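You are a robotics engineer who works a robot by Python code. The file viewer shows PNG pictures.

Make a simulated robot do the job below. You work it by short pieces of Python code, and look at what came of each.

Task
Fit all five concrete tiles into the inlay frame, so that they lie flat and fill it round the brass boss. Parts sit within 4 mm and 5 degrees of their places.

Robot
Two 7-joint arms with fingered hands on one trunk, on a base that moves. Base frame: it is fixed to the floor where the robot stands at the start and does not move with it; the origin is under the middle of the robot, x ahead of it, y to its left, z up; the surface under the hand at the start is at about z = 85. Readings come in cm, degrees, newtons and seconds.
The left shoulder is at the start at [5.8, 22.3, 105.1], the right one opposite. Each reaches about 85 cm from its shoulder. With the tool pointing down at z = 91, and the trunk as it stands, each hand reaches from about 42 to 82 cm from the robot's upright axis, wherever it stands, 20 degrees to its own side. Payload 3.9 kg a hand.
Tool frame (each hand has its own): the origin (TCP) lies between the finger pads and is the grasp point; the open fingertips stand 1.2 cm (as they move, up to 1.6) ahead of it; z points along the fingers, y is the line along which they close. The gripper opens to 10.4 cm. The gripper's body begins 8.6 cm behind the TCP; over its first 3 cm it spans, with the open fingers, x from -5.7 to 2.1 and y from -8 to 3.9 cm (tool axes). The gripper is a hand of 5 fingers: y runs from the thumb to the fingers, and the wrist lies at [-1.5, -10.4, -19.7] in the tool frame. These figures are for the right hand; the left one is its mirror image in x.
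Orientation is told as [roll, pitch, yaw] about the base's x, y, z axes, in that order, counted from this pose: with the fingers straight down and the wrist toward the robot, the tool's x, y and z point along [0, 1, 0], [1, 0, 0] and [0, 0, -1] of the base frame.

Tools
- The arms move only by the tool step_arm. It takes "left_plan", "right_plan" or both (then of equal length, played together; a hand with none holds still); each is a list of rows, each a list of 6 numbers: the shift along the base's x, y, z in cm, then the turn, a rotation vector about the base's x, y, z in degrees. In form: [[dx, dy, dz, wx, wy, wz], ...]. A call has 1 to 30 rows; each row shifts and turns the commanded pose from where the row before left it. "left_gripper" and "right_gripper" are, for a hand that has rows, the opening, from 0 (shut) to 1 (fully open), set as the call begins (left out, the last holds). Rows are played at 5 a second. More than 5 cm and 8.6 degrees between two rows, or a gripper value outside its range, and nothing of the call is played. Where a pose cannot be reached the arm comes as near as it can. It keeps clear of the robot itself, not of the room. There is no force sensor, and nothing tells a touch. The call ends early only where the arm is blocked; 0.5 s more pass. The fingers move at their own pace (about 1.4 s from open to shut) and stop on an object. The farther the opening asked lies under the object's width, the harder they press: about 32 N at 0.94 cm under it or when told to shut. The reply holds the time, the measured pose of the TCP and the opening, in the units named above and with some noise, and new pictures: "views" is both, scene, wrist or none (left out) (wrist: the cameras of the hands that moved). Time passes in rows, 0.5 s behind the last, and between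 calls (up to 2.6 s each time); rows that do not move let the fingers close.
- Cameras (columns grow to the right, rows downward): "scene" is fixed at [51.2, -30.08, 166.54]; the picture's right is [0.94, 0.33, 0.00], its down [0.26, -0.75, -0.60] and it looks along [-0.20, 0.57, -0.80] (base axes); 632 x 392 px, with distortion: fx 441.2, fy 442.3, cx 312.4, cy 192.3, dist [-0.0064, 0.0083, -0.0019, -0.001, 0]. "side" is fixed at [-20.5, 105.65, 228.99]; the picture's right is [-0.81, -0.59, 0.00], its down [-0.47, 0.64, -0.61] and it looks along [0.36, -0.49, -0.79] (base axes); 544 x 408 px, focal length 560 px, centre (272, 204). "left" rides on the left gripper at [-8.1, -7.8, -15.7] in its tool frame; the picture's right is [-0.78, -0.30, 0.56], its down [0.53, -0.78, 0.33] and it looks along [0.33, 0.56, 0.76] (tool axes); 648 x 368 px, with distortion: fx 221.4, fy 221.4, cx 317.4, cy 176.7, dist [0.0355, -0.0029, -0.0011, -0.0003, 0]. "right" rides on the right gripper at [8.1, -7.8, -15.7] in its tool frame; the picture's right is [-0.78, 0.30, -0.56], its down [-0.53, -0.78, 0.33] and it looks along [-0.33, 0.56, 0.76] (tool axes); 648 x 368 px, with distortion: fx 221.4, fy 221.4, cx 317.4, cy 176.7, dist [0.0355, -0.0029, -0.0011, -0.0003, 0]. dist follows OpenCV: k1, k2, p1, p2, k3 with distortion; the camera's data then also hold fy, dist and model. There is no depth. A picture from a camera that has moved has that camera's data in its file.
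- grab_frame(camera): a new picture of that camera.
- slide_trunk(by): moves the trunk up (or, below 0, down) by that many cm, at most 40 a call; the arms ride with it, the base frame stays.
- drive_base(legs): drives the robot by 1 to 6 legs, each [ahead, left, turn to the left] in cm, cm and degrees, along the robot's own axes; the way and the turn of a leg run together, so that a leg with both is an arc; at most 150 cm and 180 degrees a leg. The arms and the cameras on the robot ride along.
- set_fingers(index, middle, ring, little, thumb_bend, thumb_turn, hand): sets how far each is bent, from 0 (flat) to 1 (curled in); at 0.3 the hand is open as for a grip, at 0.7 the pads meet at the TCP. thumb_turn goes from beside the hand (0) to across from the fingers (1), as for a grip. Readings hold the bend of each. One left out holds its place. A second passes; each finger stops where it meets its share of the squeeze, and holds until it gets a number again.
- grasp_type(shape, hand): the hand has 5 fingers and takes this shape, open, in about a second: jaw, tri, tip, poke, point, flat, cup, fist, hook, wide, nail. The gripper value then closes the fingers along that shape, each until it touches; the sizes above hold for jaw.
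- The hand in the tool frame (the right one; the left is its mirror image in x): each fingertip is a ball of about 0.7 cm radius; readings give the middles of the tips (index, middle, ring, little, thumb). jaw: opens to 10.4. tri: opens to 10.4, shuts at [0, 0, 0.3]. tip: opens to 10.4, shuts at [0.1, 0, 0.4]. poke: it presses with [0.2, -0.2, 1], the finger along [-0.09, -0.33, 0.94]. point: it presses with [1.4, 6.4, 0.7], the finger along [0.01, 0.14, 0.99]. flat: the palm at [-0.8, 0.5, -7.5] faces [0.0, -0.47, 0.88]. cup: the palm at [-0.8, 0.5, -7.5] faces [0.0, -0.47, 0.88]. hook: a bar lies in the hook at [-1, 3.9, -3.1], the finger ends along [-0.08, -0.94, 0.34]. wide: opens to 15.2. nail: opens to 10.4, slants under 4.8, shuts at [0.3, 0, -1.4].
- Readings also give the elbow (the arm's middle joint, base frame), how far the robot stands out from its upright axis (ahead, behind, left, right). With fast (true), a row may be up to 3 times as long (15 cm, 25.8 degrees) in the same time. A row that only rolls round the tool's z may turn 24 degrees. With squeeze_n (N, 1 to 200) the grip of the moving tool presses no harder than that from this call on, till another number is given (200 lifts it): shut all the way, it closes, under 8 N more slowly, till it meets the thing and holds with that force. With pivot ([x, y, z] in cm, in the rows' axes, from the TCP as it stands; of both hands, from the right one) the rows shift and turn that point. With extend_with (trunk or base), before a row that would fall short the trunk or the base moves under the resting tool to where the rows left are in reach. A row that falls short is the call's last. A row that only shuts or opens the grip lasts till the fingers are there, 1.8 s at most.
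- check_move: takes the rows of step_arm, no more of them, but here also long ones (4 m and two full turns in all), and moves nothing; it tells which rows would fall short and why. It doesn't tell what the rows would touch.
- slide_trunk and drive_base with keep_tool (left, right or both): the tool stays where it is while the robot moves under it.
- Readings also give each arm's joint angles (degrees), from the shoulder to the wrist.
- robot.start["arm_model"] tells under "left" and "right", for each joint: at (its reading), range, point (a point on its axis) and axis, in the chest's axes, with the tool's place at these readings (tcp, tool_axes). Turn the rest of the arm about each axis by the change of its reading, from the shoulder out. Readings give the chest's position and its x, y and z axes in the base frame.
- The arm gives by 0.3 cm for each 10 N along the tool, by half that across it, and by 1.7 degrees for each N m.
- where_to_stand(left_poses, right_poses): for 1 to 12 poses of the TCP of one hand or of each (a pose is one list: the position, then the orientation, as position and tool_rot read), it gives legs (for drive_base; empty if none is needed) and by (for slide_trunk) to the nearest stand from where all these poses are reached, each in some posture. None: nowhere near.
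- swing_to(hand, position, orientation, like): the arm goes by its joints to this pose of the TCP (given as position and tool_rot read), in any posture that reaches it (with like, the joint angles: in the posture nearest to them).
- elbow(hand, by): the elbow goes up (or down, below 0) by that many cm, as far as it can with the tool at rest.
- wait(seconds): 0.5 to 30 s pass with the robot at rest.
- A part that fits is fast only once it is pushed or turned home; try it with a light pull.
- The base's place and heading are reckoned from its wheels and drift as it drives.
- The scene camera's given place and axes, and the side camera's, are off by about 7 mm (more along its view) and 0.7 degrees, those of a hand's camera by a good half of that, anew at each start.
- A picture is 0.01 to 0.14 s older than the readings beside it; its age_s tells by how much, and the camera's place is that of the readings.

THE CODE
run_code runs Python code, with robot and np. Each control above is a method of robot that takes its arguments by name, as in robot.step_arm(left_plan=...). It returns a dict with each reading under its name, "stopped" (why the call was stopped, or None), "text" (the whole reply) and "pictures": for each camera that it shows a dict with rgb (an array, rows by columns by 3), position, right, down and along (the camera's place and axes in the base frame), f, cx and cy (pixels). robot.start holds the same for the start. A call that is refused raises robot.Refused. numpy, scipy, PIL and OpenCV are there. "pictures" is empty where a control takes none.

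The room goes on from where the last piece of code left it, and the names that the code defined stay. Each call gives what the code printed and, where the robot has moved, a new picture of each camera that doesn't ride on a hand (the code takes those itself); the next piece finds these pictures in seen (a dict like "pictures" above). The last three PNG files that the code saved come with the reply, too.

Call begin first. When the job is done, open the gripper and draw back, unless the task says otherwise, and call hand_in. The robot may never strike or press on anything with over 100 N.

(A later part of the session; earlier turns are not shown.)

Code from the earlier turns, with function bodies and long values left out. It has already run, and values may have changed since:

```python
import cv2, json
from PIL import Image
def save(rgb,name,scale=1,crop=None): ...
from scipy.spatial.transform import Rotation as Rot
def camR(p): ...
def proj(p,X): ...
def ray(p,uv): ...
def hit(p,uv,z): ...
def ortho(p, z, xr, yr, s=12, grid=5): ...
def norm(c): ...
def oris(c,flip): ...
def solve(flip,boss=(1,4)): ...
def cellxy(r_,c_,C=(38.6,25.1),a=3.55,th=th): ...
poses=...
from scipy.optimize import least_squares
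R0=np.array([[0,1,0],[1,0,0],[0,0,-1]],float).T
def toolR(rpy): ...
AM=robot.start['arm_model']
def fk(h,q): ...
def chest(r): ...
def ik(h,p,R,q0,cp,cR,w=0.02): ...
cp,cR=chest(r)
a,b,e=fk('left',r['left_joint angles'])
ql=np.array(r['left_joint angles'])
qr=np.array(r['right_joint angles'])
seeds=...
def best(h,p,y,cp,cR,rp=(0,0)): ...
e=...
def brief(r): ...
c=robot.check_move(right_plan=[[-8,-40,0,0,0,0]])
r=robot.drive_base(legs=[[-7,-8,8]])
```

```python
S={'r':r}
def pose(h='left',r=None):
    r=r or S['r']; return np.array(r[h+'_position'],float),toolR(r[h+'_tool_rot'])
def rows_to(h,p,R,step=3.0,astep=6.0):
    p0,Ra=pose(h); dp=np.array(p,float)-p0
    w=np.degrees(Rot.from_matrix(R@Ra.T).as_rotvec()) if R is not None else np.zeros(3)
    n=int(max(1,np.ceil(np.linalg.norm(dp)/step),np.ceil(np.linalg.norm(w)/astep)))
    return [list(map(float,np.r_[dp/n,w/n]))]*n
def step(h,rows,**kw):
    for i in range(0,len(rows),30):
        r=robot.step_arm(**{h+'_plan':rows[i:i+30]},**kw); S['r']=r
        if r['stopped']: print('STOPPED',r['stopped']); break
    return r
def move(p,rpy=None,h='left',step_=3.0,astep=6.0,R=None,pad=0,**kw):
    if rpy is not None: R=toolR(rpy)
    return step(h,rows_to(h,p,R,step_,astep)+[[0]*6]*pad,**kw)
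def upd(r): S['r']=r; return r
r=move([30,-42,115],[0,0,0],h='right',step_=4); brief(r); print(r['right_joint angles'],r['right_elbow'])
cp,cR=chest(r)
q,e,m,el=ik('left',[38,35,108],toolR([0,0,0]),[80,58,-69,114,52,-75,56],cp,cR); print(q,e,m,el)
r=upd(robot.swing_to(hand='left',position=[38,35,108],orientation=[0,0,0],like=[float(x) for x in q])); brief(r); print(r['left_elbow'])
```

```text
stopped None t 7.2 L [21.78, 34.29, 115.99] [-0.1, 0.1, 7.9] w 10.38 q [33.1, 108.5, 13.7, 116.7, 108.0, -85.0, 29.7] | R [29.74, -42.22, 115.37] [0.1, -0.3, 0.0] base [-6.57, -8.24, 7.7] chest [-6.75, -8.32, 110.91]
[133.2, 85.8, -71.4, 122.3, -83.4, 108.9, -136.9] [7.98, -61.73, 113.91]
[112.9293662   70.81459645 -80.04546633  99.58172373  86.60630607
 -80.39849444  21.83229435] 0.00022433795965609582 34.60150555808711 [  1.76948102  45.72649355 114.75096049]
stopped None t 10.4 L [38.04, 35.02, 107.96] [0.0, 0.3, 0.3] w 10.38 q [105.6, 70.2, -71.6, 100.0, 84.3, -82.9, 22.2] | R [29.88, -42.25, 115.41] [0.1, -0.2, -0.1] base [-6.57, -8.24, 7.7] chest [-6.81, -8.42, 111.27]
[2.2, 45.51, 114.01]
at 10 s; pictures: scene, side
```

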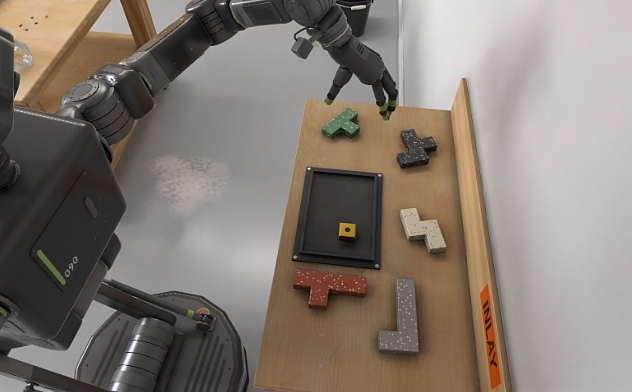

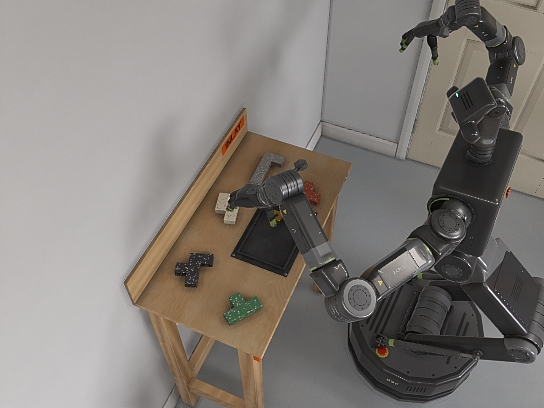

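```python
import pickle
V=[]
def snap(tag='',h='left',n=3,keep=True):
    robot.wait(seconds=0.5)
    ims=[];ps=[];Rs=[];tp=[];tr=[]
    for i in range(n):
        r=robot.grab_frame(camera=h); p=r['pictures'][h]
        ims.append(p['rgb'].astype(np.float32)); ps.append(p['position']); Rs.append(camR(p))
        if h+'_position' in r: S['r']=r; tp.append(r[h+'_position']); tr.append(r[h+'_tool_rot'])
    q=dict(p); q['rgb']=np.clip(np.mean(ims,0)+.5,0,255).astype(np.uint8); q['position']=np.mean(ps,0)
    Rm=Rot.from_matrix(np.array(Rs)).mean().as_matrix(); q['right'],q['down'],q['along']=Rm
    q['tp']=np.mean(tp,0) if tp else pose(h)[0]; q['tR']=toolR(np.mean(tr,0)) if tr else pose(h)[1]; q['tag']=tag; q['h']=h; q['r']={k:v for k,v in S['r'].items() if k!='pictures'}
    if keep: V.append(q)
    print(len(V)-1,tag,'tcp',np.round(q['tp'],2),S['r'][h+'_tool_rot'],'cam in tool',np.round(q['tR'].T@(q['position']-q['tp']),2),'spread',np.round(np.ptp(ps,axis=0),2),'q',np.round(S['r'][h+'_joint angles']))
    return q
snap('a')
for p,o in [([40,35,97],[0,0,10]),([40,28,95],[0,0,10]),([46,32,97],[0,0,40]),([44,28,97],[0,0,-30]),([44,24,96],[0,0,-78]),([45,16,96],[0,0,-78])]:
    move(p,o); snap()
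def mosaic(ims,name,cols=2,scale=1):
    ims=[cv2.resize(i,None,fx=scale,fy=scale,interpolation=cv2.INTER_CUBIC) for i in ims]
    while len(ims)%cols: ims.append(np.zeros_like(ims[0]))
    Image.fromarray(np.vstack([np.hstack(ims[i:i+cols]) for i in range(0,len(ims),cols)])).save(name)
mosaic([v['rgb'] for v in V],'m.png')
```

```text
0 a tcp [ 38.04  35.02 107.96] [0.0, 0.3, 0.3] cam in tool [ -8.09  -7.77 -15.57] spread [0. 0. 0.] q [106.  70. -72. 100.  84. -83.  22.]
1  tcp [39.85 35.11 96.99] [0.3, -0.3, 9.4] cam in tool [ -8.15  -7.79 -15.73] spread [0. 0. 0.] q [ 93.  72. -76. 106.  70. -71.  37.]
2  tcp [40.15 27.95 94.96] [-0.2, 0.0, 10.4] cam in tool [ -8.08  -7.7  -15.76] spread [0. 0. 0.] q [ 94.  66. -82. 113.  64. -73.  52.]
3  tcp [45.99 31.8  97.14] [-0.3, -0.1, 39.7] cam in tool [ -8.25  -7.68 -15.75] spread [0. 0. 0.] q [ 97.  54. -81.  97.  56. -89.  72.]
4  tcp [43.96 28.15 96.81] [0.4, 0.3, -29.9] cam in tool [ -8.21  -7.73 -15.78] spread [0. 0. 0.] q [ 91.  61. -74.  92.  93. -66.  -8.]
5  tcp [43.96 23.88 96.07] [-0.1, -0.3, -78.0] cam in tool [ -8.08  -7.88 -15.8 ] spread [0. 0. 0.] q [ 90.  48. -71.  72. 114. -85. -61.]
6  tcp [44.84 15.97 96.2 ] [-0.2, -0.1, -77.8] cam in tool [ -8.06  -7.89 -15.85] spread [0. 0. 0.] q [ 90.  42. -71.  77. 111. -80. -50.]
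at 25 s; pictures: scene, side, m.png
```

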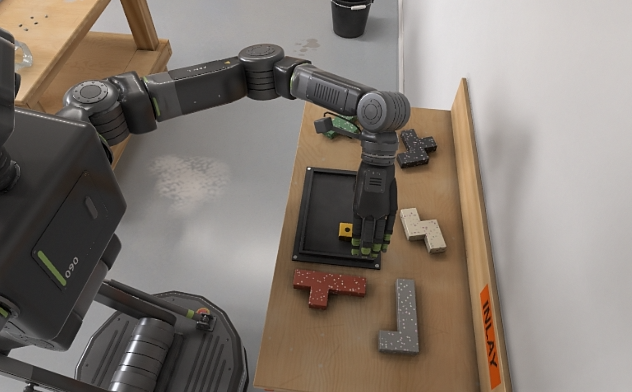

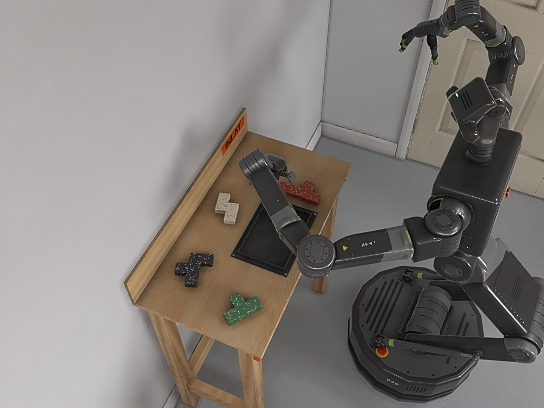

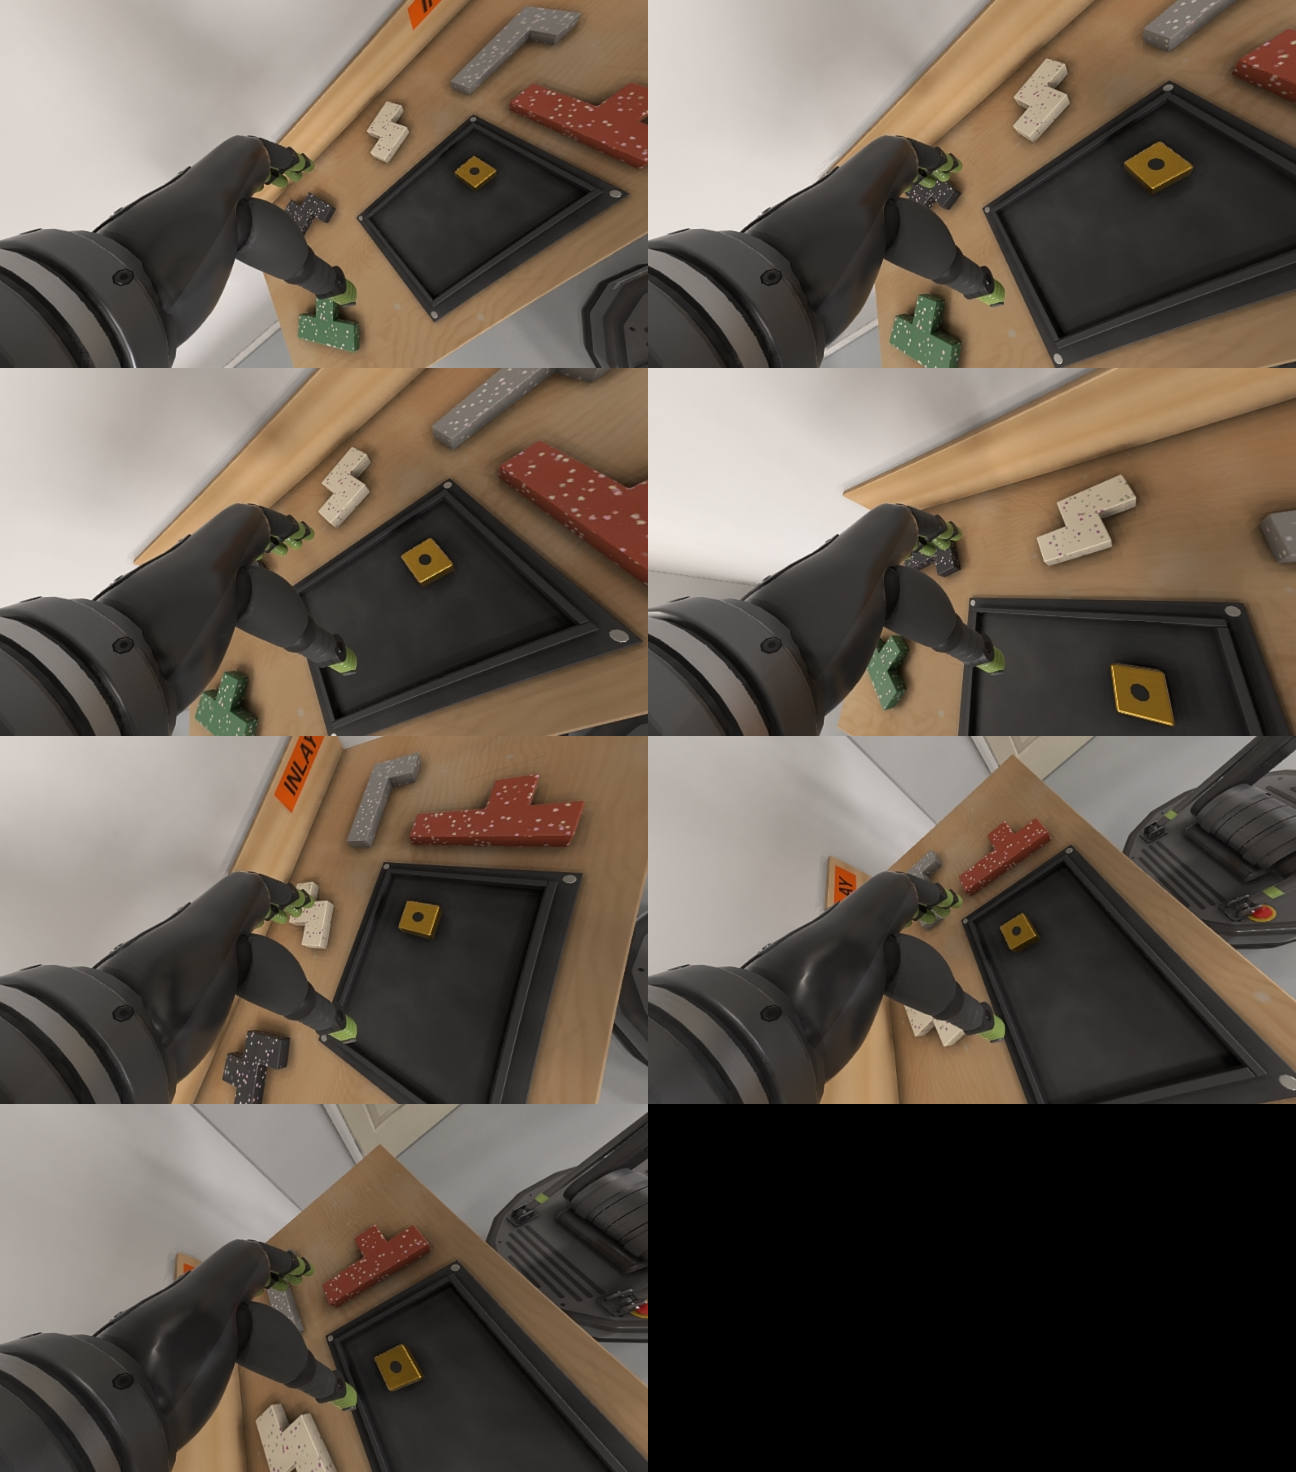

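```python
for p,o in [([44,8,96],[0,0,-60]),([48,14,97],[0,0,-10]),([54,14,98],[0,0,10]),([52,32,96],[0,0,25]),([47,54,96],[0,0,25]),([42,46,99],[0,0,-10]),([35,56,96],[0,0,-24]),([40,42,97],[0,0,-60]),([42,32,95],[0,0,-78])]:
    r=move(p,o); 
    if r['stopped']: break
    snap()
mosaic([v['rgb'] for v in V[7:]],'m.png')
pickle.dump(V,open('V.pkl','wb'))
```

```text
7  tcp [43.95  7.88 96.11] [0.0, 0.4, -60.0] cam in tool [ -7.98  -7.87 -15.67] spread [0. 0. 0.] q [ 93.  40. -77.  93.  98. -66. -16.]
8  tcp [48.26 14.25 96.87] [0.2, -0.5, -10.0] cam in tool [ -8.05  -7.81 -15.64] spread [0. 0. 0.] q [ 98.  43. -83.  98.  69. -68.  40.]
9  tcp [53.89 13.92 97.74] [0.0, 0.3, 10.1] cam in tool [ -8.23  -7.73 -15.8 ] spread [0. 0. 0.] q [100.  31. -84.  84.  62. -77.  56.]
10  tcp [52.06 31.8  96.01] [-0.1, 0.0, 24.9] cam in tool [ -8.1   -7.79 -15.81] spread [0. 0. 0.] q [ 97.  48. -84.  82.  61. -74.  53.]
11  tcp [47.02 54.26 96.17] [-0.2, 0.0, 24.7] cam in tool [ -8.28  -7.72 -15.73] spread [0. 0. 0.] q [ 95.  61. -80.  59.  75. -63.  16.]
12  tcp [42.09 45.96 99.1 ] [0.0, -0.1, -9.8] cam in tool [ -8.21  -7.84 -15.55] spread [0. 0. 0.] q [ 94.  70. -72.  76.  93. -69. -13.]
13  tcp [34.95 56.07 95.93] [0.2, 0.4, -24.1] cam in tool [ -8.03  -7.73 -15.68] spread [0. 0. 0.] q [ 88.  74. -67.  57. 108. -78. -51.]
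14  tcp [40.08 42.04 97.02] [0.3, 0.0, -59.9] cam in tool [ -7.97  -7.78 -15.77] spread [0. 0. 0.] q [ 92.  62. -71.  60. 115. -89. -67.]
15  tcp [42.08 31.94 95.06] [-0.4, -0.1, -78.0] cam in tool [ -8.1   -7.75 -15.64] spread [0. 0. 0.] q [ 91.  53. -73.  66. 117. -90. -71.]
at 46 s; pictures: scene, side, m.png
```

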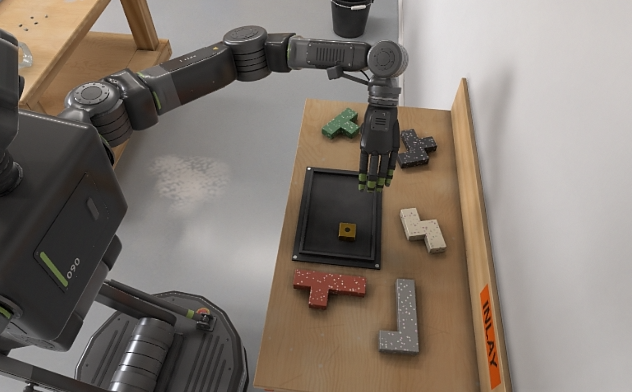

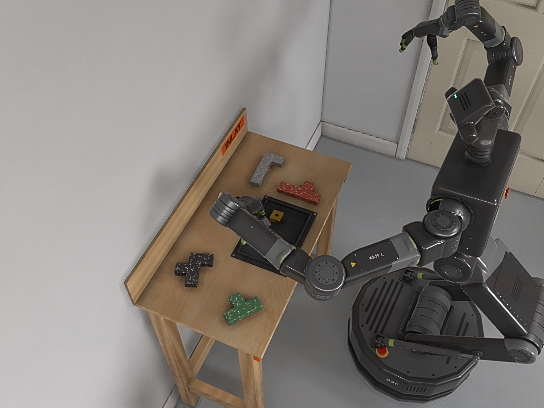

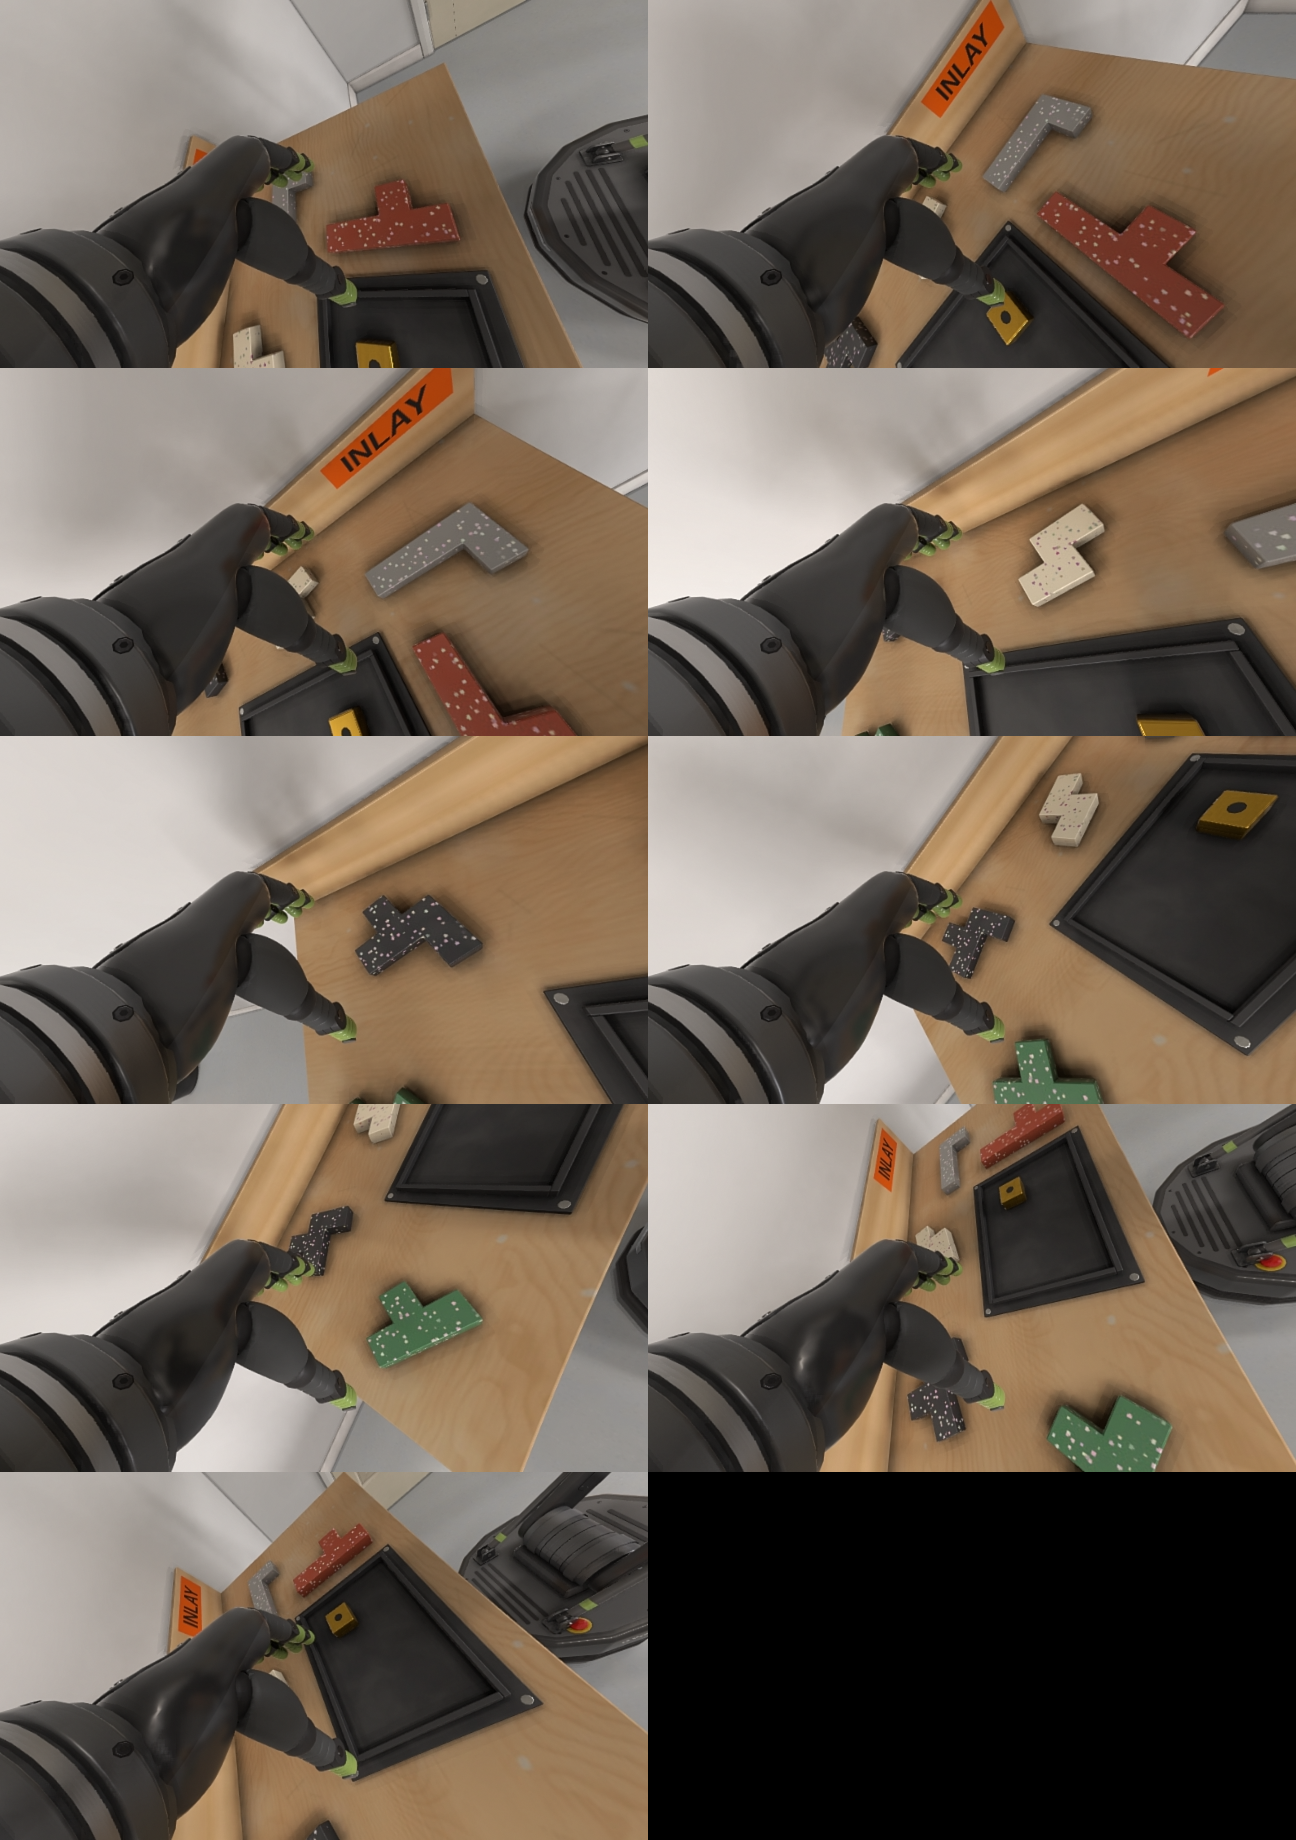

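```python
hm=np.ones((368,648),np.uint8)
cv2.fillPoly(hm,[np.array([[0,220],[90,222],[180,160],[235,128],[270,132],[320,158],[318,185],[285,195],[315,240],[348,262],[364,295],[350,312],[310,300],[240,270],[215,320],[180,368],[0,368]])],0)
mosaic([ortho(V[i],86.9,(22,66),(-6,62),9) for i in (0,2,4,8,11,13)],'m.png')
```

```text
at 46 s; pictures: m.png
```

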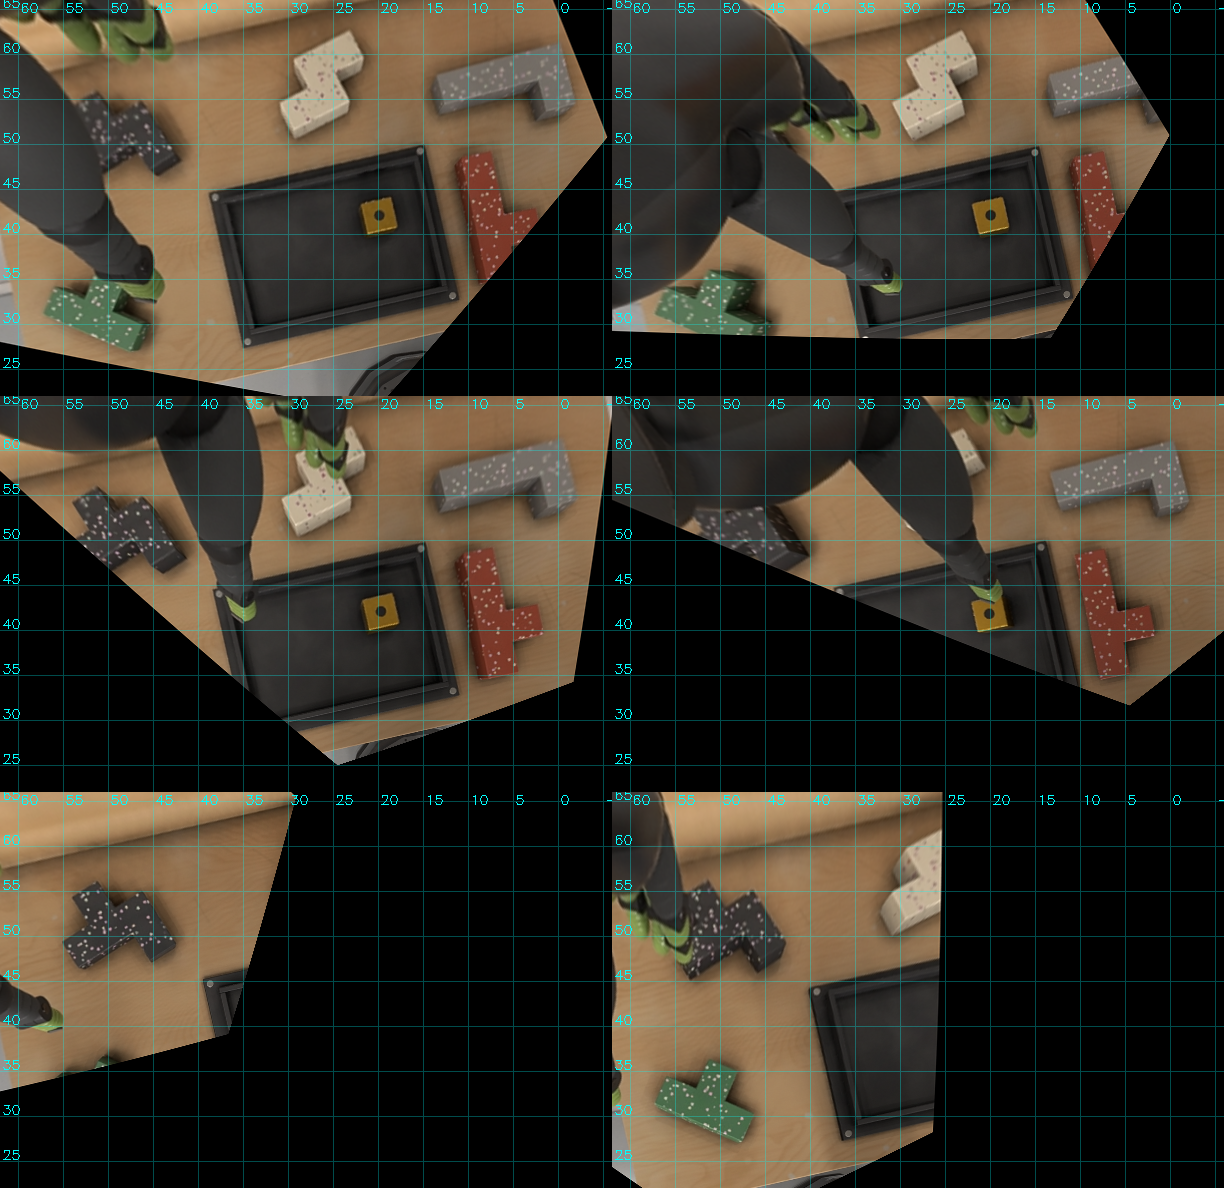

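```python
def patch(p,c,half,s=16,ax=None):
    n=int(round(half*s)); t=np.arange(-n,n+1)/s
    A,B=np.meshgrid(t,t,indexing='ij')
    e1,e2=(np.array([1.,0,0]),np.array([0,1.,0])) if ax is None else ax
    W=np.array(c)+A[...,None]*e1+B[...,None]*e2
    uv=proj(p,W).astype(np.float32)
    g=p.setdefault('gray',cv2.cvtColor(p['rgb'],cv2.COLOR_RGB2GRAY).astype(np.float32)) if 'gray' not in p else p['gray']
    return cv2.remap(g,uv[...,0],uv[...,1],cv2.INTER_CUBIC,borderMode=cv2.BORDER_REPLICATE)
def visible(p,c,half,mask=None):
    mask=hm if mask is None else mask
    C=np.array(c)+np.array([[a,b,0] for a in(-half,0,half) for b in(-half,0,half)])
    Q=(C-p['position'])@camR(p).T
    if (Q[:,2]<3).any() or (np.abs(Q[:,0]/Q[:,2])>1.6).any(): return False
    uv=np.round(proj(p,C)).astype(int)
    if (uv[:,0]<1).any() or (uv[:,0]>646).any() or (uv[:,1]<1).any() or (uv[:,1]>366).any(): return False
    return bool(mask[uv[:,1],uv[:,0]].all())
def resol(p,c):
    J=proj(p,np.array(c)+np.array([[.1,0,0],[0,.1,0]]))-proj(p,c); return np.linalg.svd(J*10)[1][1]
def match(p,c,T,srch,s=16):
    half=(T.shape[0]-1)/2/s
    I=patch(p,c,half+srch,s); m=cv2.matchTemplate(I,T,cv2.TM_CCOEFF_NORMED)
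    i,j=np.unravel_index(m.argmax(),m.shape)
    if i in(0,m.shape[0]-1) or j in(0,m.shape[1]-1): return None,0
    di=.5*(m[i-1,j]-m[i+1,j])/(m[i-1,j]-2*m[i,j]+m[i+1,j]); dj=.5*(m[i,j-1]-m[i,j+1])/(m[i,j-1]-2*m[i,j]+m[i,j+1])
    o=(m.shape[0]-1)/2
    return np.array(c)+np.array([(i+di-o)/s,(j+dj-o)/s,0]),m[i,j]
LM={}
for n,cs in {'L':[(56,11.3),(56.9,7.8),(57.8,4.4),(58.6,1),(55.2,0.2)],'Y':[(47,9),(43.6,8.2),(40,7.5),(36.6,6.8),(40.8,4)],'S':[(53.6,28.7),(55.1,25.5),(58.2,27),(59.7,23.9)],'F':[(49.2,52.5),(51,49.5),(52.7,46.5),(53.8,51.5),(49.8,44.6)],'T':[(32.4,54.8),(31,51.6),(29.5,48.5),(34,50.2)]}.items():
    for i,c in enumerate(cs): LM[n+str(i)]=np.array([*c,86.8])
for i,c in enumerate([(49.9,14.6),(44.8,38.5),(33,11),(27.8,35)]): LM['s%d'%i]=np.array([*c,85.5])
LM['b']=np.array([42,20,87.])
def disc(rad,half,sign,s=16):
    n=int(round(half*s)); t=np.arange(-n,n+1)/s; A,B=np.meshgrid(t,t); return (sign*np.clip((rad-np.hypot(A,B))/0.12+.5,0,1)).astype(np.float32)
TS=disc(0.4,0.62,1); TB=disc(0.58,1.0,-1)
def gather(Vs,LM,srch):
    obs=[]
    for k,c in LM.items():
        half=0.65 if k[0]=='s' else 1.1
        vs=[i for i,v in enumerate(Vs) if visible(v,c,half) and resol(v,c)>3.0]
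        if len(vs)<2: continue
        ref=max(vs,key=lambda i:resol(Vs[i],c))
        T=TS if k[0]=='s' else TB if k=='b' else cv2.GaussianBlur(patch(Vs[ref],c,half),(0,0),1.0)
        for i in vs:
            x,sc=match(Vs[i],c,T,srch)
            if sc>0.7: obs.append((i,k,proj(Vs[i],x),sc))
    return obs
obs=gather(V,LM,0.9); print(len(obs),[sum(o[0]==i for o in obs) for i in range(len(V))])
def corr(p,he,d=None):
    # he: camera-frame correction (t,rotvec deg); d: per-view correction in camera frame
    q=dict(p); R=camR(p).T; t=np.array(p['position'],float)
    for x in (he,d):
        if x is None: continue
        t=t+R@x[:3]; R=R@cv2.Rodrigues(np.radians(x[3:6]))[0]
    q['position']=t; q['right'],q['down'],q['along']=R.T; return q
from scipy.sparse import lil_matrix
def BA(V,obs,LM,he0=np.zeros(6),sp=0.08,sr=0.15):
    keys=sorted({o[1] for o in obs}); ki={k:i for i,k in enumerate(keys)}; nv=len(V)
    by=[[o for o in obs if o[0]==i] for i in range(nv)]
    idx=[np.array([ki[o[1]] for o in b],int) for b in by]; uvs=[np.array([o[2] for o in b]).reshape(-1,2) for b in by]
    def f(x):
        he=x[:6]; D=x[6:6+6*nv].reshape(nv,6); X=x[6+6*nv:].reshape(-1,3); res=[]
        for i in range(nv):
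            if len(idx[i]): res.append(((proj(corr(V[i],he,D[i]),X[idx[i]])-uvs[i])/0.25).ravel())
        res.append((D/np.array([sp]*3+[sr]*3)).ravel()); res.append(he/np.array([.4]*3+[.5]*3))
        return np.concatenate(res)
    x0=np.r_[he0,np.zeros(6*nv),np.concatenate([LM[k] for k in keys])]
    s=least_squares(f,x0,loss='soft_l1',f_scale=1.5,max_nfev=40)
    x=s.x; e=f(x)[:2*len(obs)]*0.25; cov=np.linalg.inv(s.jac.T@s.jac)
    print('rms px',np.sqrt(np.mean(e**2)),'med',np.median(np.abs(e)),'he',np.round(x[:6],3),'sd',np.round(np.sqrt(np.diag(cov))[:6],3))
    return x[:6],x[6:6+6*nv].reshape(nv,6),{k:x[6+6*nv:].reshape(-1,3)[ki[k]] for k in keys}
he,D,X=BA(V,obs,LM)
VC=[corr(v,he,d) for v,d in zip(V,D)]
obs=gather(VC,X,0.4); print(len(obs))
he,D,X=BA(V,obs,X,he)
VC=[corr(v,he,d) for v,d in zip(V,D)]
print(np.round(D,2)); 
for k in X: print(k,np.round(X[k],2))
```

```text
176 [22, 12, 12, 9, 18, 8, 11, 7, 12, 9, 5, 6, 12, 12, 13, 8]
rms px 0.046284562700681715 med 0.02574508392962116 he [-0.001  0.02   0.033  0.262  0.188  0.239] sd [0.227 0.142 0.306 0.095 0.095 0.106]
175
rms px 0.04520478373170097 med 0.024213891889729666 he [-0.002  0.02   0.033  0.262  0.186  0.235] sd [0.227 0.142 0.306 0.095 0.096 0.105]
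[[-0.   -0.05 -0.05  0.02  0.02  0.01]
 [-0.01 -0.03  0.04  0.07 -0.03 -0.05]
 [ 0.03  0.02 -0.04  0.04  0.03 -0.02]
 [-0.02  0.04  0.07  0.01 -0.02  0.01]
 [-0.06  0.02  0.01 -0.03 -0.03  0.  ]
 [-0.03 -0.03 -0.02  0.05 -0.03 -0.03]
 [ 0.04  0.05  0.08 -0.04  0.07  0.04]
 [-0.01 -0.   -0.05 -0.08 -0.1   0.04]
 [-0.02 -0.07 -0.04 -0.01 -0.14 -0.04]
 [ 0.01  0.05  0.02 -0.05  0.03  0.02]
 [ 0.04 -0.   -0.    0.02  0.06  0.01]
 [ 0.03  0.01  0.01 -0.    0.04  0.01]
 [-0.05 -0.01  0.01  0.01  0.03 -0.05]
 [ 0.03  0.01 -0.05  0.02  0.06  0.06]
 [ 0.04  0.02  0.06 -0.06  0.01  0.07]
 [-0.01 -0.02 -0.04  0.06  0.01 -0.06]]
F0 [49.23 52.33 86.96]
F1 [50.99 49.34 86.95]
F2 [52.67 46.38 86.94]
F3 [53.77 51.3  86.97]
F4 [49.77 44.51 86.93]
L0 [55.92 11.16 86.99]
L1 [56.79  7.71 86.99]
L2 [57.68  4.34 86.99]
L3 [58.42  0.97 87.  ]
L4 [55.06  0.2  86.99]
S0 [53.64 28.53 86.98]
S1 [55.09 25.34 86.99]
S2 [58.18 26.79 86.99]
S3 [59.65 23.71 86.98]
T0 [32.3  54.67 86.92]
T1 [30.9  51.51 86.92]
T2 [29.52 48.48 86.93]
T3 [33.99 50.12 86.92]
Y0 [46.99  8.96 87.  ]
Y1 [43.63  8.21 87.  ]
Y2 [40.07  7.46 87.  ]
Y3 [36.69  6.79 87.  ]
Y4 [40.85  3.99 87.  ]
b [41.93 19.84 87.48]
s0 [49.95 14.68 85.47]
s1 [44.78 38.39 85.46]
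s2 [33.24 11.04 85.45]
s3 [28.08 34.77 85.45]
at 46 s; pictures: none, as the robot has not moved
```

```python
for p,o in [([44,30,99],[0,-22,-30]),([40,28,99],[0,22,-20]),([40,28,98],[22,0,0]),([42,30,100],[-22,0,0]),([42,24,97],[-15,15,-70]),([42,30,100],[0,0,0])]:
    r=move(p,o); 
    if r['stopped']: break
    snap()
mosaic([v['rgb'] for v in V[16:]],'m.png')
VC=[corr(v,he,D[i] if i<len(D) else None) for i,v in enumerate(V)]
obs=gather(VC,X,0.6); print(len(obs))
he,D,X=BA(V,obs,X,he,0.045,0.06)
VC=[corr(v,he,d) for v,d in zip(V,D)]
print(np.round(D[16:],2)); 
for k in X: print(k,np.round(X[k],2))
```

```text
16  tcp [43.83 29.83 99.03] [0.1, -22.4, -29.9] cam in tool [ -8.17  -7.83 -15.58] spread [0. 0. 0.] q [ 82.  74. -69. 100. 105. -41. -20.]
17  tcp [39.82 28.04 98.95] [0.2, 22.4, -19.9] cam in tool [ -8.15  -7.81 -15.72] spread [0. 0. 0.] q [103.  53. -81.  88.  92. -90.   8.]
18  tcp [40.03 27.98 98.13] [21.7, -0.2, -0.1] cam in tool [ -8.14  -7.67 -15.6 ] spread [0. 0. 0.] q [102.  59. -85. 116.  56. -86.  41.]
19  tcp [42.01 30.14 99.82] [-22.1, 0.1, -0.1] cam in tool [ -8.19  -7.79 -15.56] spread [0. 0. 0.] q [ 92.  70. -73.  95.  97. -62.  24.]
20  tcp [42.17 23.87 96.9 ] [-14.8, 14.8, -70.2] cam in tool [ -8.17  -7.66 -15.87] spread [0. 0. 0.] q [ 96.  40. -76.  65. 110. -98. -43.]
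21  tcp [41.93 29.92 99.99] [0.1, -0.1, 0.2] cam in tool [ -8.12  -7.56 -15.92] spread [0. 0. 0.] q [ 99.  65. -78. 104.  76. -73.  32.]
258
rms px 0.058543033762606125 med 0.036402935026245586 he [-0.085 -0.031 -0.119  0.264  0.21   0.273] sd [0.048 0.042 0.062 0.051 0.05  0.055]
[[-0.04 -0.   -0.07  0.02  0.03  0.06]
 [-0.05 -0.02 -0.02  0.03 -0.05  0.04]
 [ 0.    0.04 -0.09 -0.04  0.03 -0.01]
 [-0.01 -0.1  -0.    0.04 -0.02 -0.04]
 [ 0.02  0.08 -0.02 -0.04  0.    0.02]
 [ 0.09  0.05 -0.01 -0.03  0.08  0.04]]
F0 [49.23 52.34 87.1 ]
F1 [51.   49.34 87.09]
F2 [52.68 46.39 87.07]
F3 [53.78 51.3  87.1 ]
F4 [49.78 44.52 87.06]
L0 [55.9  11.13 87.13]
L1 [56.77  7.68 87.13]
L2 [57.67  4.31 87.12]
L3 [58.41  0.93 87.13]
L4 [55.04  0.17 87.11]
S0 [53.63 28.51 87.12]
S1 [55.08 25.31 87.13]
S2 [58.18 26.76 87.12]
S3 [59.64 23.67 87.11]
T0 [32.28 54.67 87.08]
T1 [30.89 51.52 87.08]
T2 [29.5  48.49 87.08]
T3 [33.97 50.11 87.07]
Y0 [46.96  8.94 87.15]
Y1 [43.53  8.09 87.14]
Y2 [40.04  7.44 87.15]
Y3 [36.66  6.77 87.15]
Y4 [40.82  3.97 87.15]
b [41.91 19.82 87.63]
s0 [49.93 14.66 85.62]
s1 [44.77 38.37 85.6 ]
s2 [33.21 11.03 85.6 ]
s3 [28.06 34.77 85.59]
at 63 s; pictures: scene, side, m.png
```

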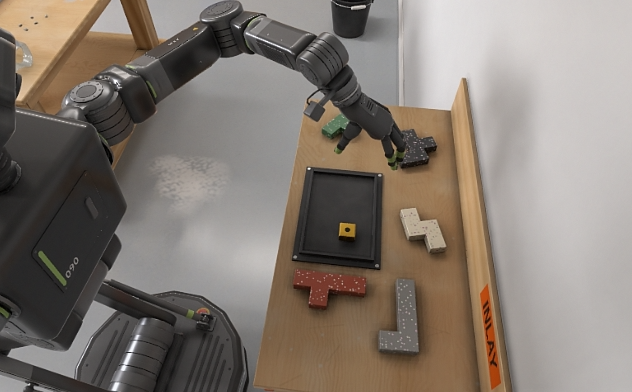

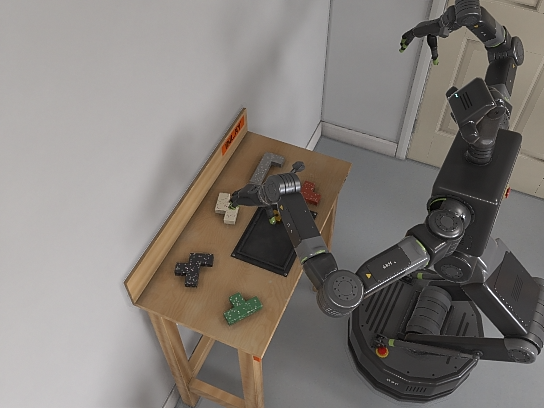

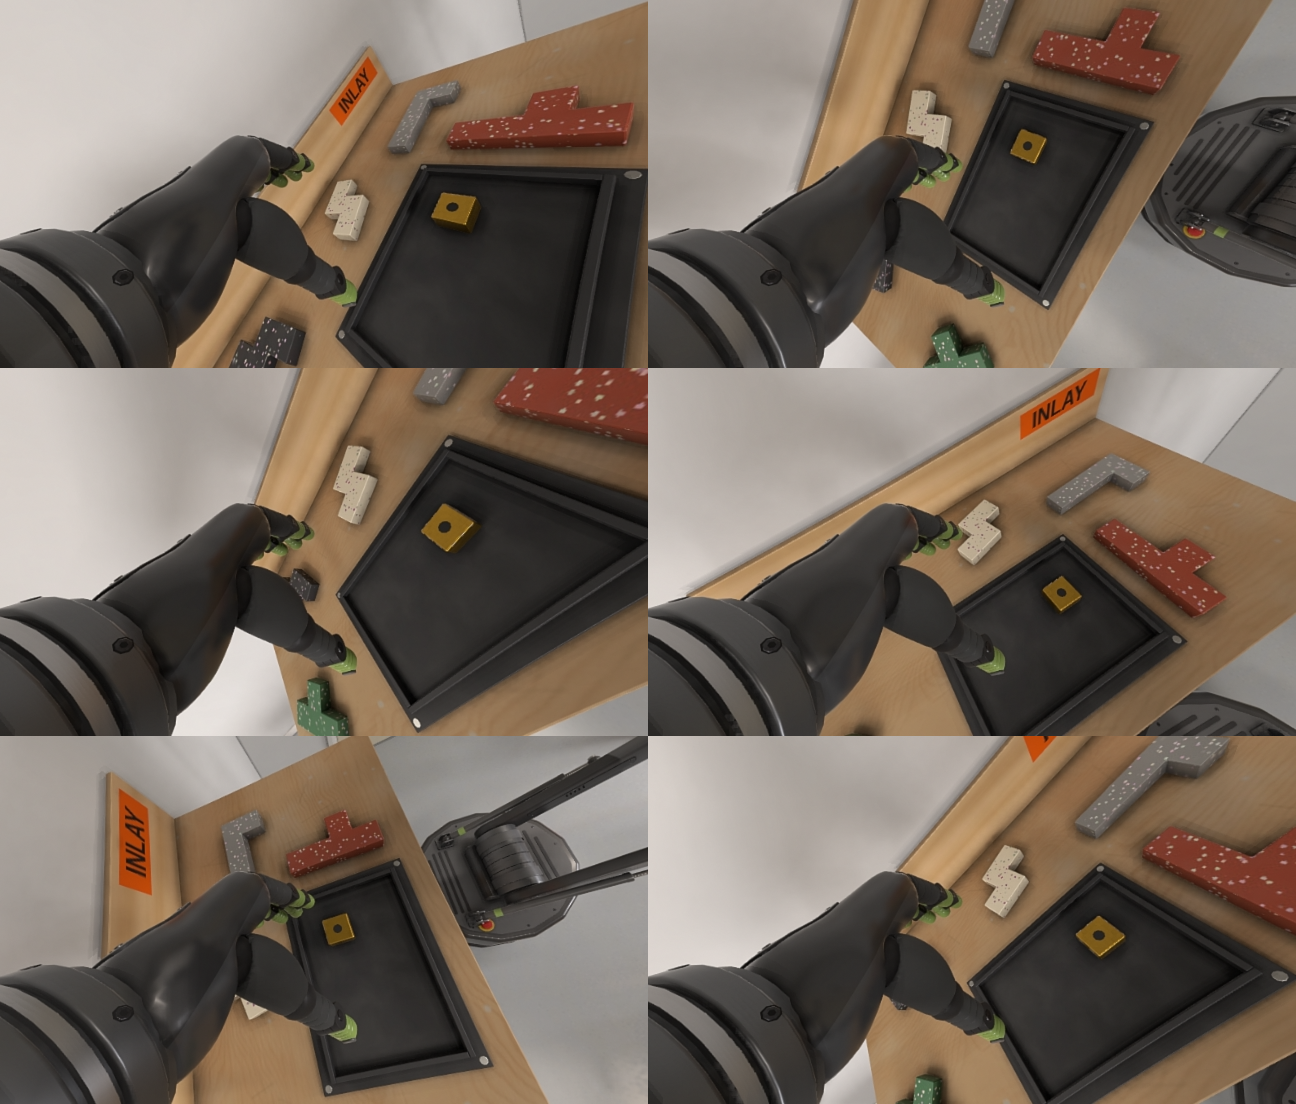

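```python
sc=np.array([X['s%d'%i] for i in range(4)]); FC=sc.mean(0)[:2]
d1=(sc[0]-sc[2]+sc[1]-sc[3])[:2]; d2=(sc[1]-sc[0]+sc[3]-sc[2])[:2]
TH=(np.degrees(np.arctan2(d1[1],d1[0]))*1+2*(np.degrees(np.arctan2(d2[1],d2[0]))-90))/3; print(FC,TH,np.linalg.norm(d1)/2,np.linalg.norm(d2)/2)
def R2(a): a=np.radians(a); return np.array([[np.cos(a),-np.sin(a)],[np.sin(a),np.cos(a)]])
def f2w(uv,z=None):
    w=FC+np.asarray(uv,float)@R2(TH).T
    return w if z is None else np.concatenate([w,np.broadcast_to(z,w.shape[:-1])[...,None]],-1)
def w2f(w): return (np.asarray(w,float)[...,:2]-FC)@R2(TH)
print('boss',w2f(X['b']))
def orth2(p,C,ang,z,hx,hy,s=30,mask=None):
    xs=hx-np.arange(int(2*hx*s)+1)/s; ys=hy-np.arange(int(2*hy*s)+1)/s
    A,B=np.meshgrid(xs,ys,indexing='ij'); W=np.array(C)[:2]+np.stack([A,B],-1)@R2(ang).T
    W=np.concatenate([W,np.full(A.shape+(1,),z)],-1)
    uv=proj(p,W).astype(np.float32); Q=(W-p['position'])@camR(p).T
    uv[(Q[...,2]<2)|(np.hypot(Q[...,0],Q[...,1])>2*Q[...,2])]=-10
    im=cv2.remap(p['rgb'],uv[...,0],uv[...,1],cv2.INTER_CUBIC)
    ok=cv2.remap(np.ones(p['rgb'].shape[:2],np.uint8) if mask is None else mask,uv[...,0],uv[...,1],cv2.INTER_NEAREST)
    return im,ok
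def comp(Vs,C,ang,z,hx,hy,s=30):
    acc=0;ws=0
    for v in Vs:
        im,ok=orth2(v,C,ang,z,hx,hy,s,hm); w=ok[...,None]*resol(v,[*C[:2],z])**2; acc=acc+im*w; ws=ws+w
    return (acc/np.maximum(ws,1e-6)).astype(np.uint8)
def gam(im,g=0.6,k=1.3): return np.clip(255*k*(im/255.)**g,0,255).astype(np.uint8)
use=[VC[i] for i in (1,2,3,4,5,6,15,16,17,18,19,20,21,12)]
mosaic([gam(comp(use,FC,TH,z,10,13.5,22)) for z in (85.55,86.0,86.4,86.8)],'m.png')
mosaic([gam(orth2(VC[i],FC,TH,86.4,10,13.5,22)[0]) for i in (1,2,5,20)],'m2.png')
```

```text
[38.99321733 24.70718793] 12.242050868652413 17.102294152732995 24.280183701576174
boss [ 1.81524432 -5.39559279]
at 63 s; pictures: m.png, m2.png
```

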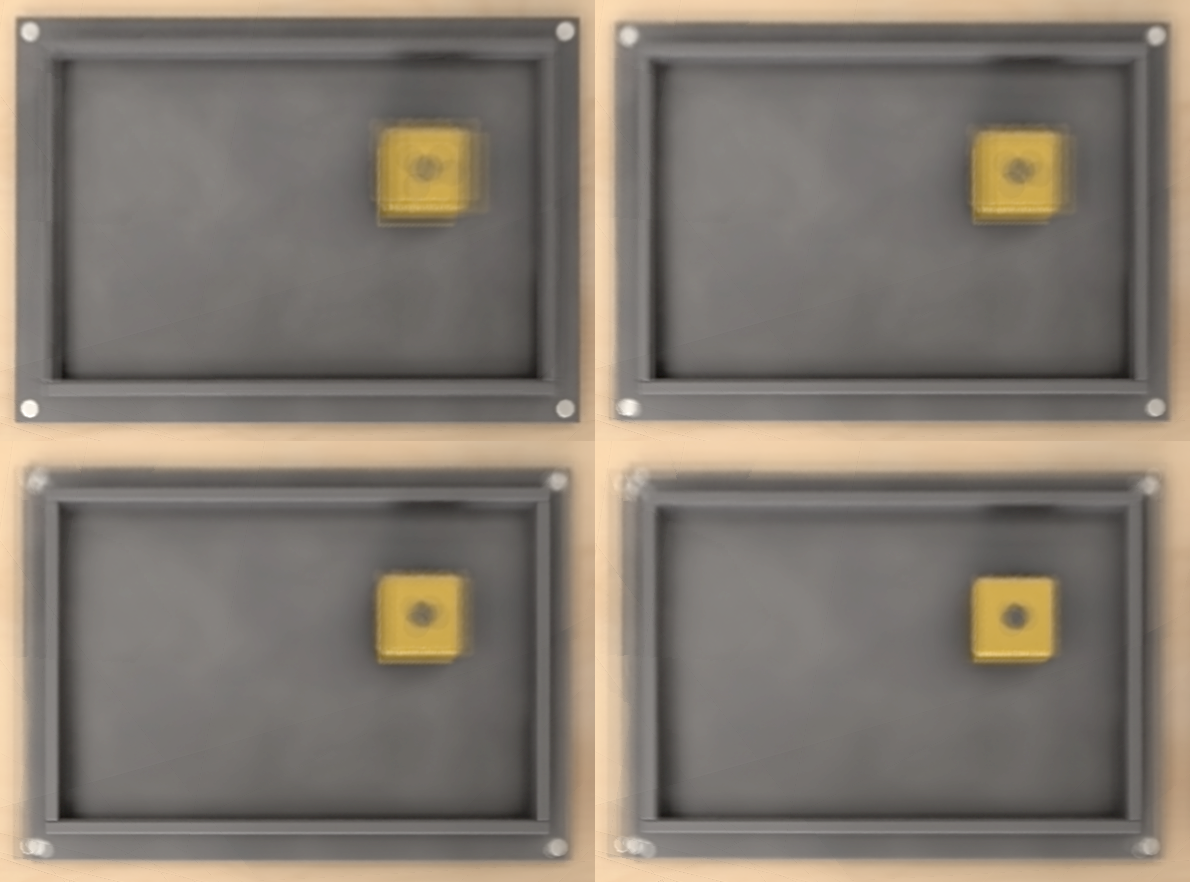

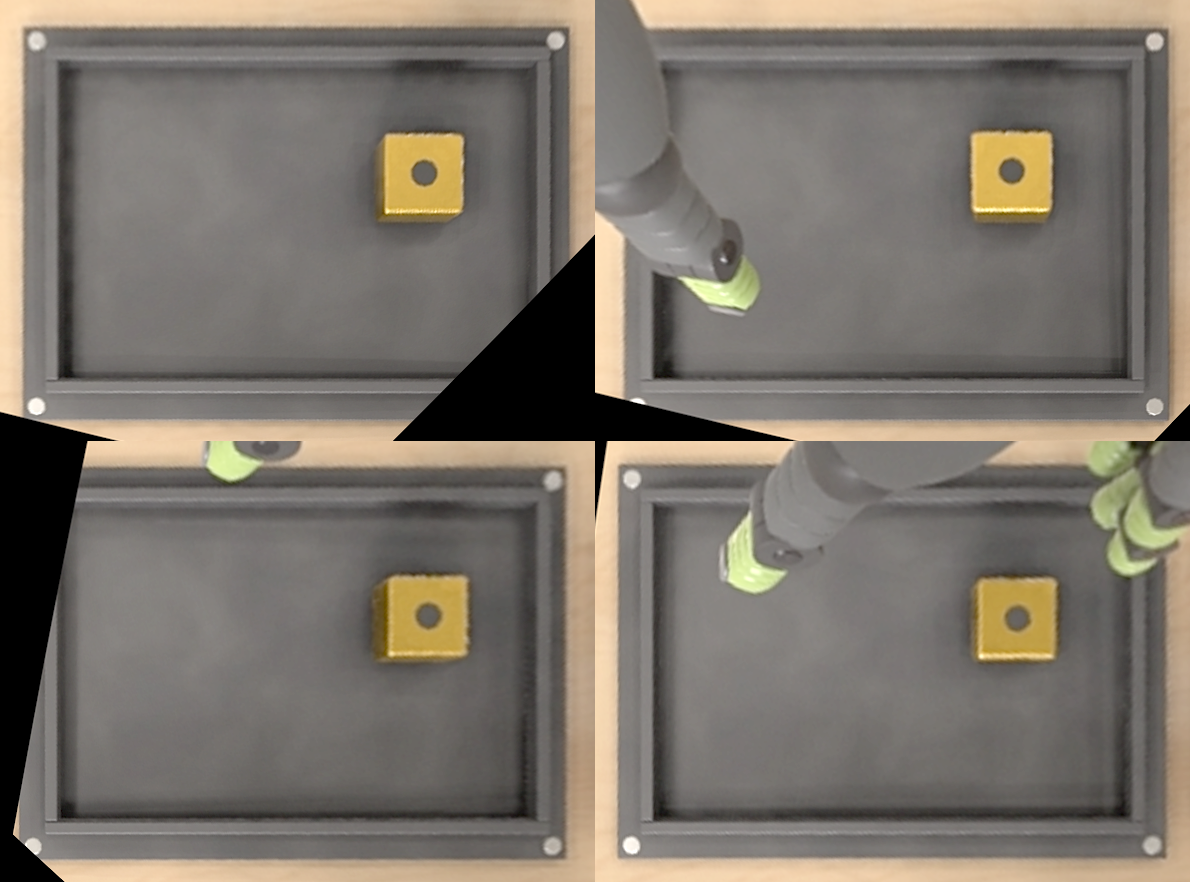

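```python
import matplotlib; matplotlib.use('Agg'); import matplotlib.pyplot as plt
def samp(p,W):
    uv=proj(p,W).astype(np.float32); g=p['rgb'].astype(np.float32)
    return cv2.remap(g,uv[...,0],uv[...,1],cv2.INTER_CUBIC), cv2.remap(hm,uv[...,0],uv[...,1],cv2.INTER_NEAREST)
fig,ax=plt.subplots(2,2,figsize=(14,9)); t=np.arange(-1,2.2,0.02)
for a,(nm,axis,sg,h,rng) in zip(ax.ravel(),[('far',0,1,7.2,(-2,8)),('near',0,-1,7.2,(-6,6)),('left',1,1,10.8,(-5,5)),('right',1,-1,10.8,(-5,5))]):
    A,B=np.meshgrid(sg*(h+t),np.linspace(*rng,80)); uv=np.stack([A,B] if axis==0 else [B,A],-1)
    for i,v in enumerate(VC):
        im,ok=samp(v,f2w(uv,86.35))
        if ok.mean()>0.97 and resol(v,f2w(uv[40,50],86.35))>6: a.plot(h+t,im.mean(2).mean(0),label=str(i))
    a.set_title(nm); a.grid(); a.set_ylim(10,90); a.legend(fontsize=7); a.set_xticks(np.arange(h-1,h+2.2,.2))
plt.tight_layout(); plt.savefig('pr.png',dpi=90); plt.close()
TP={'L':(57,4.5,14.2),'Y':(41,7,11.2),'S':(56.6,26,25),'F':(51.3,48.8,30),'T':(31.7,51.2,-24)}
ims=[]
for n,(x,y,a) in TP.items():
    vs=sorted([v for v in VC if visible(v,[x,y,87.1],4)],key=lambda v:-resol(v,[x,y,87.1]))[:5]
    ims.append(comp(vs,(x,y),a,87.12,9,9,22))
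mosaic(ims,'m.png',3)
```

```text
Traceback (most recent call last):
  File "code15", line 2, in <module>
    import matplotlib; matplotlib.use('Agg'); import matplotlib.pyplot as plt
    ^^^^^^^^^^^^^^^^^
ModuleNotFoundError: No module named 'matplotlib'
at 63 s; pictures: none, as the robot has not moved
```

```python
def samp(p,W,mask=None):
    uv=proj(p,W).astype(np.float32); g=p['rgb'].astype(np.float32)
    return cv2.remap(g,uv[...,0],uv[...,1],cv2.INTER_CUBIC), cv2.remap(hm if mask is None else mask,uv[...,0],uv[...,1],cv2.INTER_NEAREST)
def plot(curves,xr,yr,title,W=640,H=400,dx=.2):
    im=np.full((H,W,3),255,np.uint8)
    for x in np.arange(xr[0],xr[1],dx):
        c=int((x-xr[0])/(xr[1]-xr[0])*W); cv2.line(im,(c,0),(c,H),(220,220,220)); cv2.putText(im,'%.1f'%x,(c+1,H-4),0,.35,(0,0,0))
    rs=np.random.RandomState(1)
    for j,(x,y,l) in enumerate(curves):
        col=tuple(int(c) for c in rs.randint(0,220,3))
        pts=np.c_[(x-xr[0])/(xr[1]-xr[0])*W,H-(y-yr[0])/(yr[1]-yr[0])*H]
        cv2.polylines(im,[(pts*8).astype(np.int32)],False,col,1,cv2.LINE_AA,3); cv2.putText(im,l,(80+25*j,14),0,.4,col)
    cv2.putText(im,title,(4,14),0,.5,(0,0,0)); return im
t=np.arange(-1,1.4,0.02); pl=[]
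for (nm,axis,sg,h,rng) in [('far',0,1,7.2,(-2,8)),('near',0,-1,7.2,(-6,6)),('left',1,1,10.8,(-5,5)),('right',1,-1,10.8,(-5,5))]:
    A,B=np.meshgrid(sg*(h+t),np.linspace(*rng,80)); uv=np.stack([A,B] if axis==0 else [B,A],-1); cs=[]
    for i,v in enumerate(VC):
        im,ok=samp(v,f2w(uv,86.35))
        if ok.mean()>0.97 and resol(v,f2w(uv[40,50],86.35))>6: cs.append((h+t,im.mean(2).mean(0),str(i)))
    pl.append(plot(cs,(h-1,h+1.4),(10,80),nm))
mosaic(pl,'pr.png')
TP={'L':(57,4.5,14.2),'Y':(41,7,11.2),'S':(56.6,26,25),'F':(51.3,48.8,30),'T':(31.7,51.2,-24)}
ims=[]
for n,(x,y,a) in TP.items():
    vs=sorted([v for v in VC if visible(v,[x,y,87.1],4)],key=lambda v:-resol(v,[x,y,87.1]))[:5]
    ims.append(comp(vs,(x,y),a,87.12,9,9,22))
mosaic(ims,'m.png',3)
```

```text
at 63 s; pictures: pr.png, m.png
```

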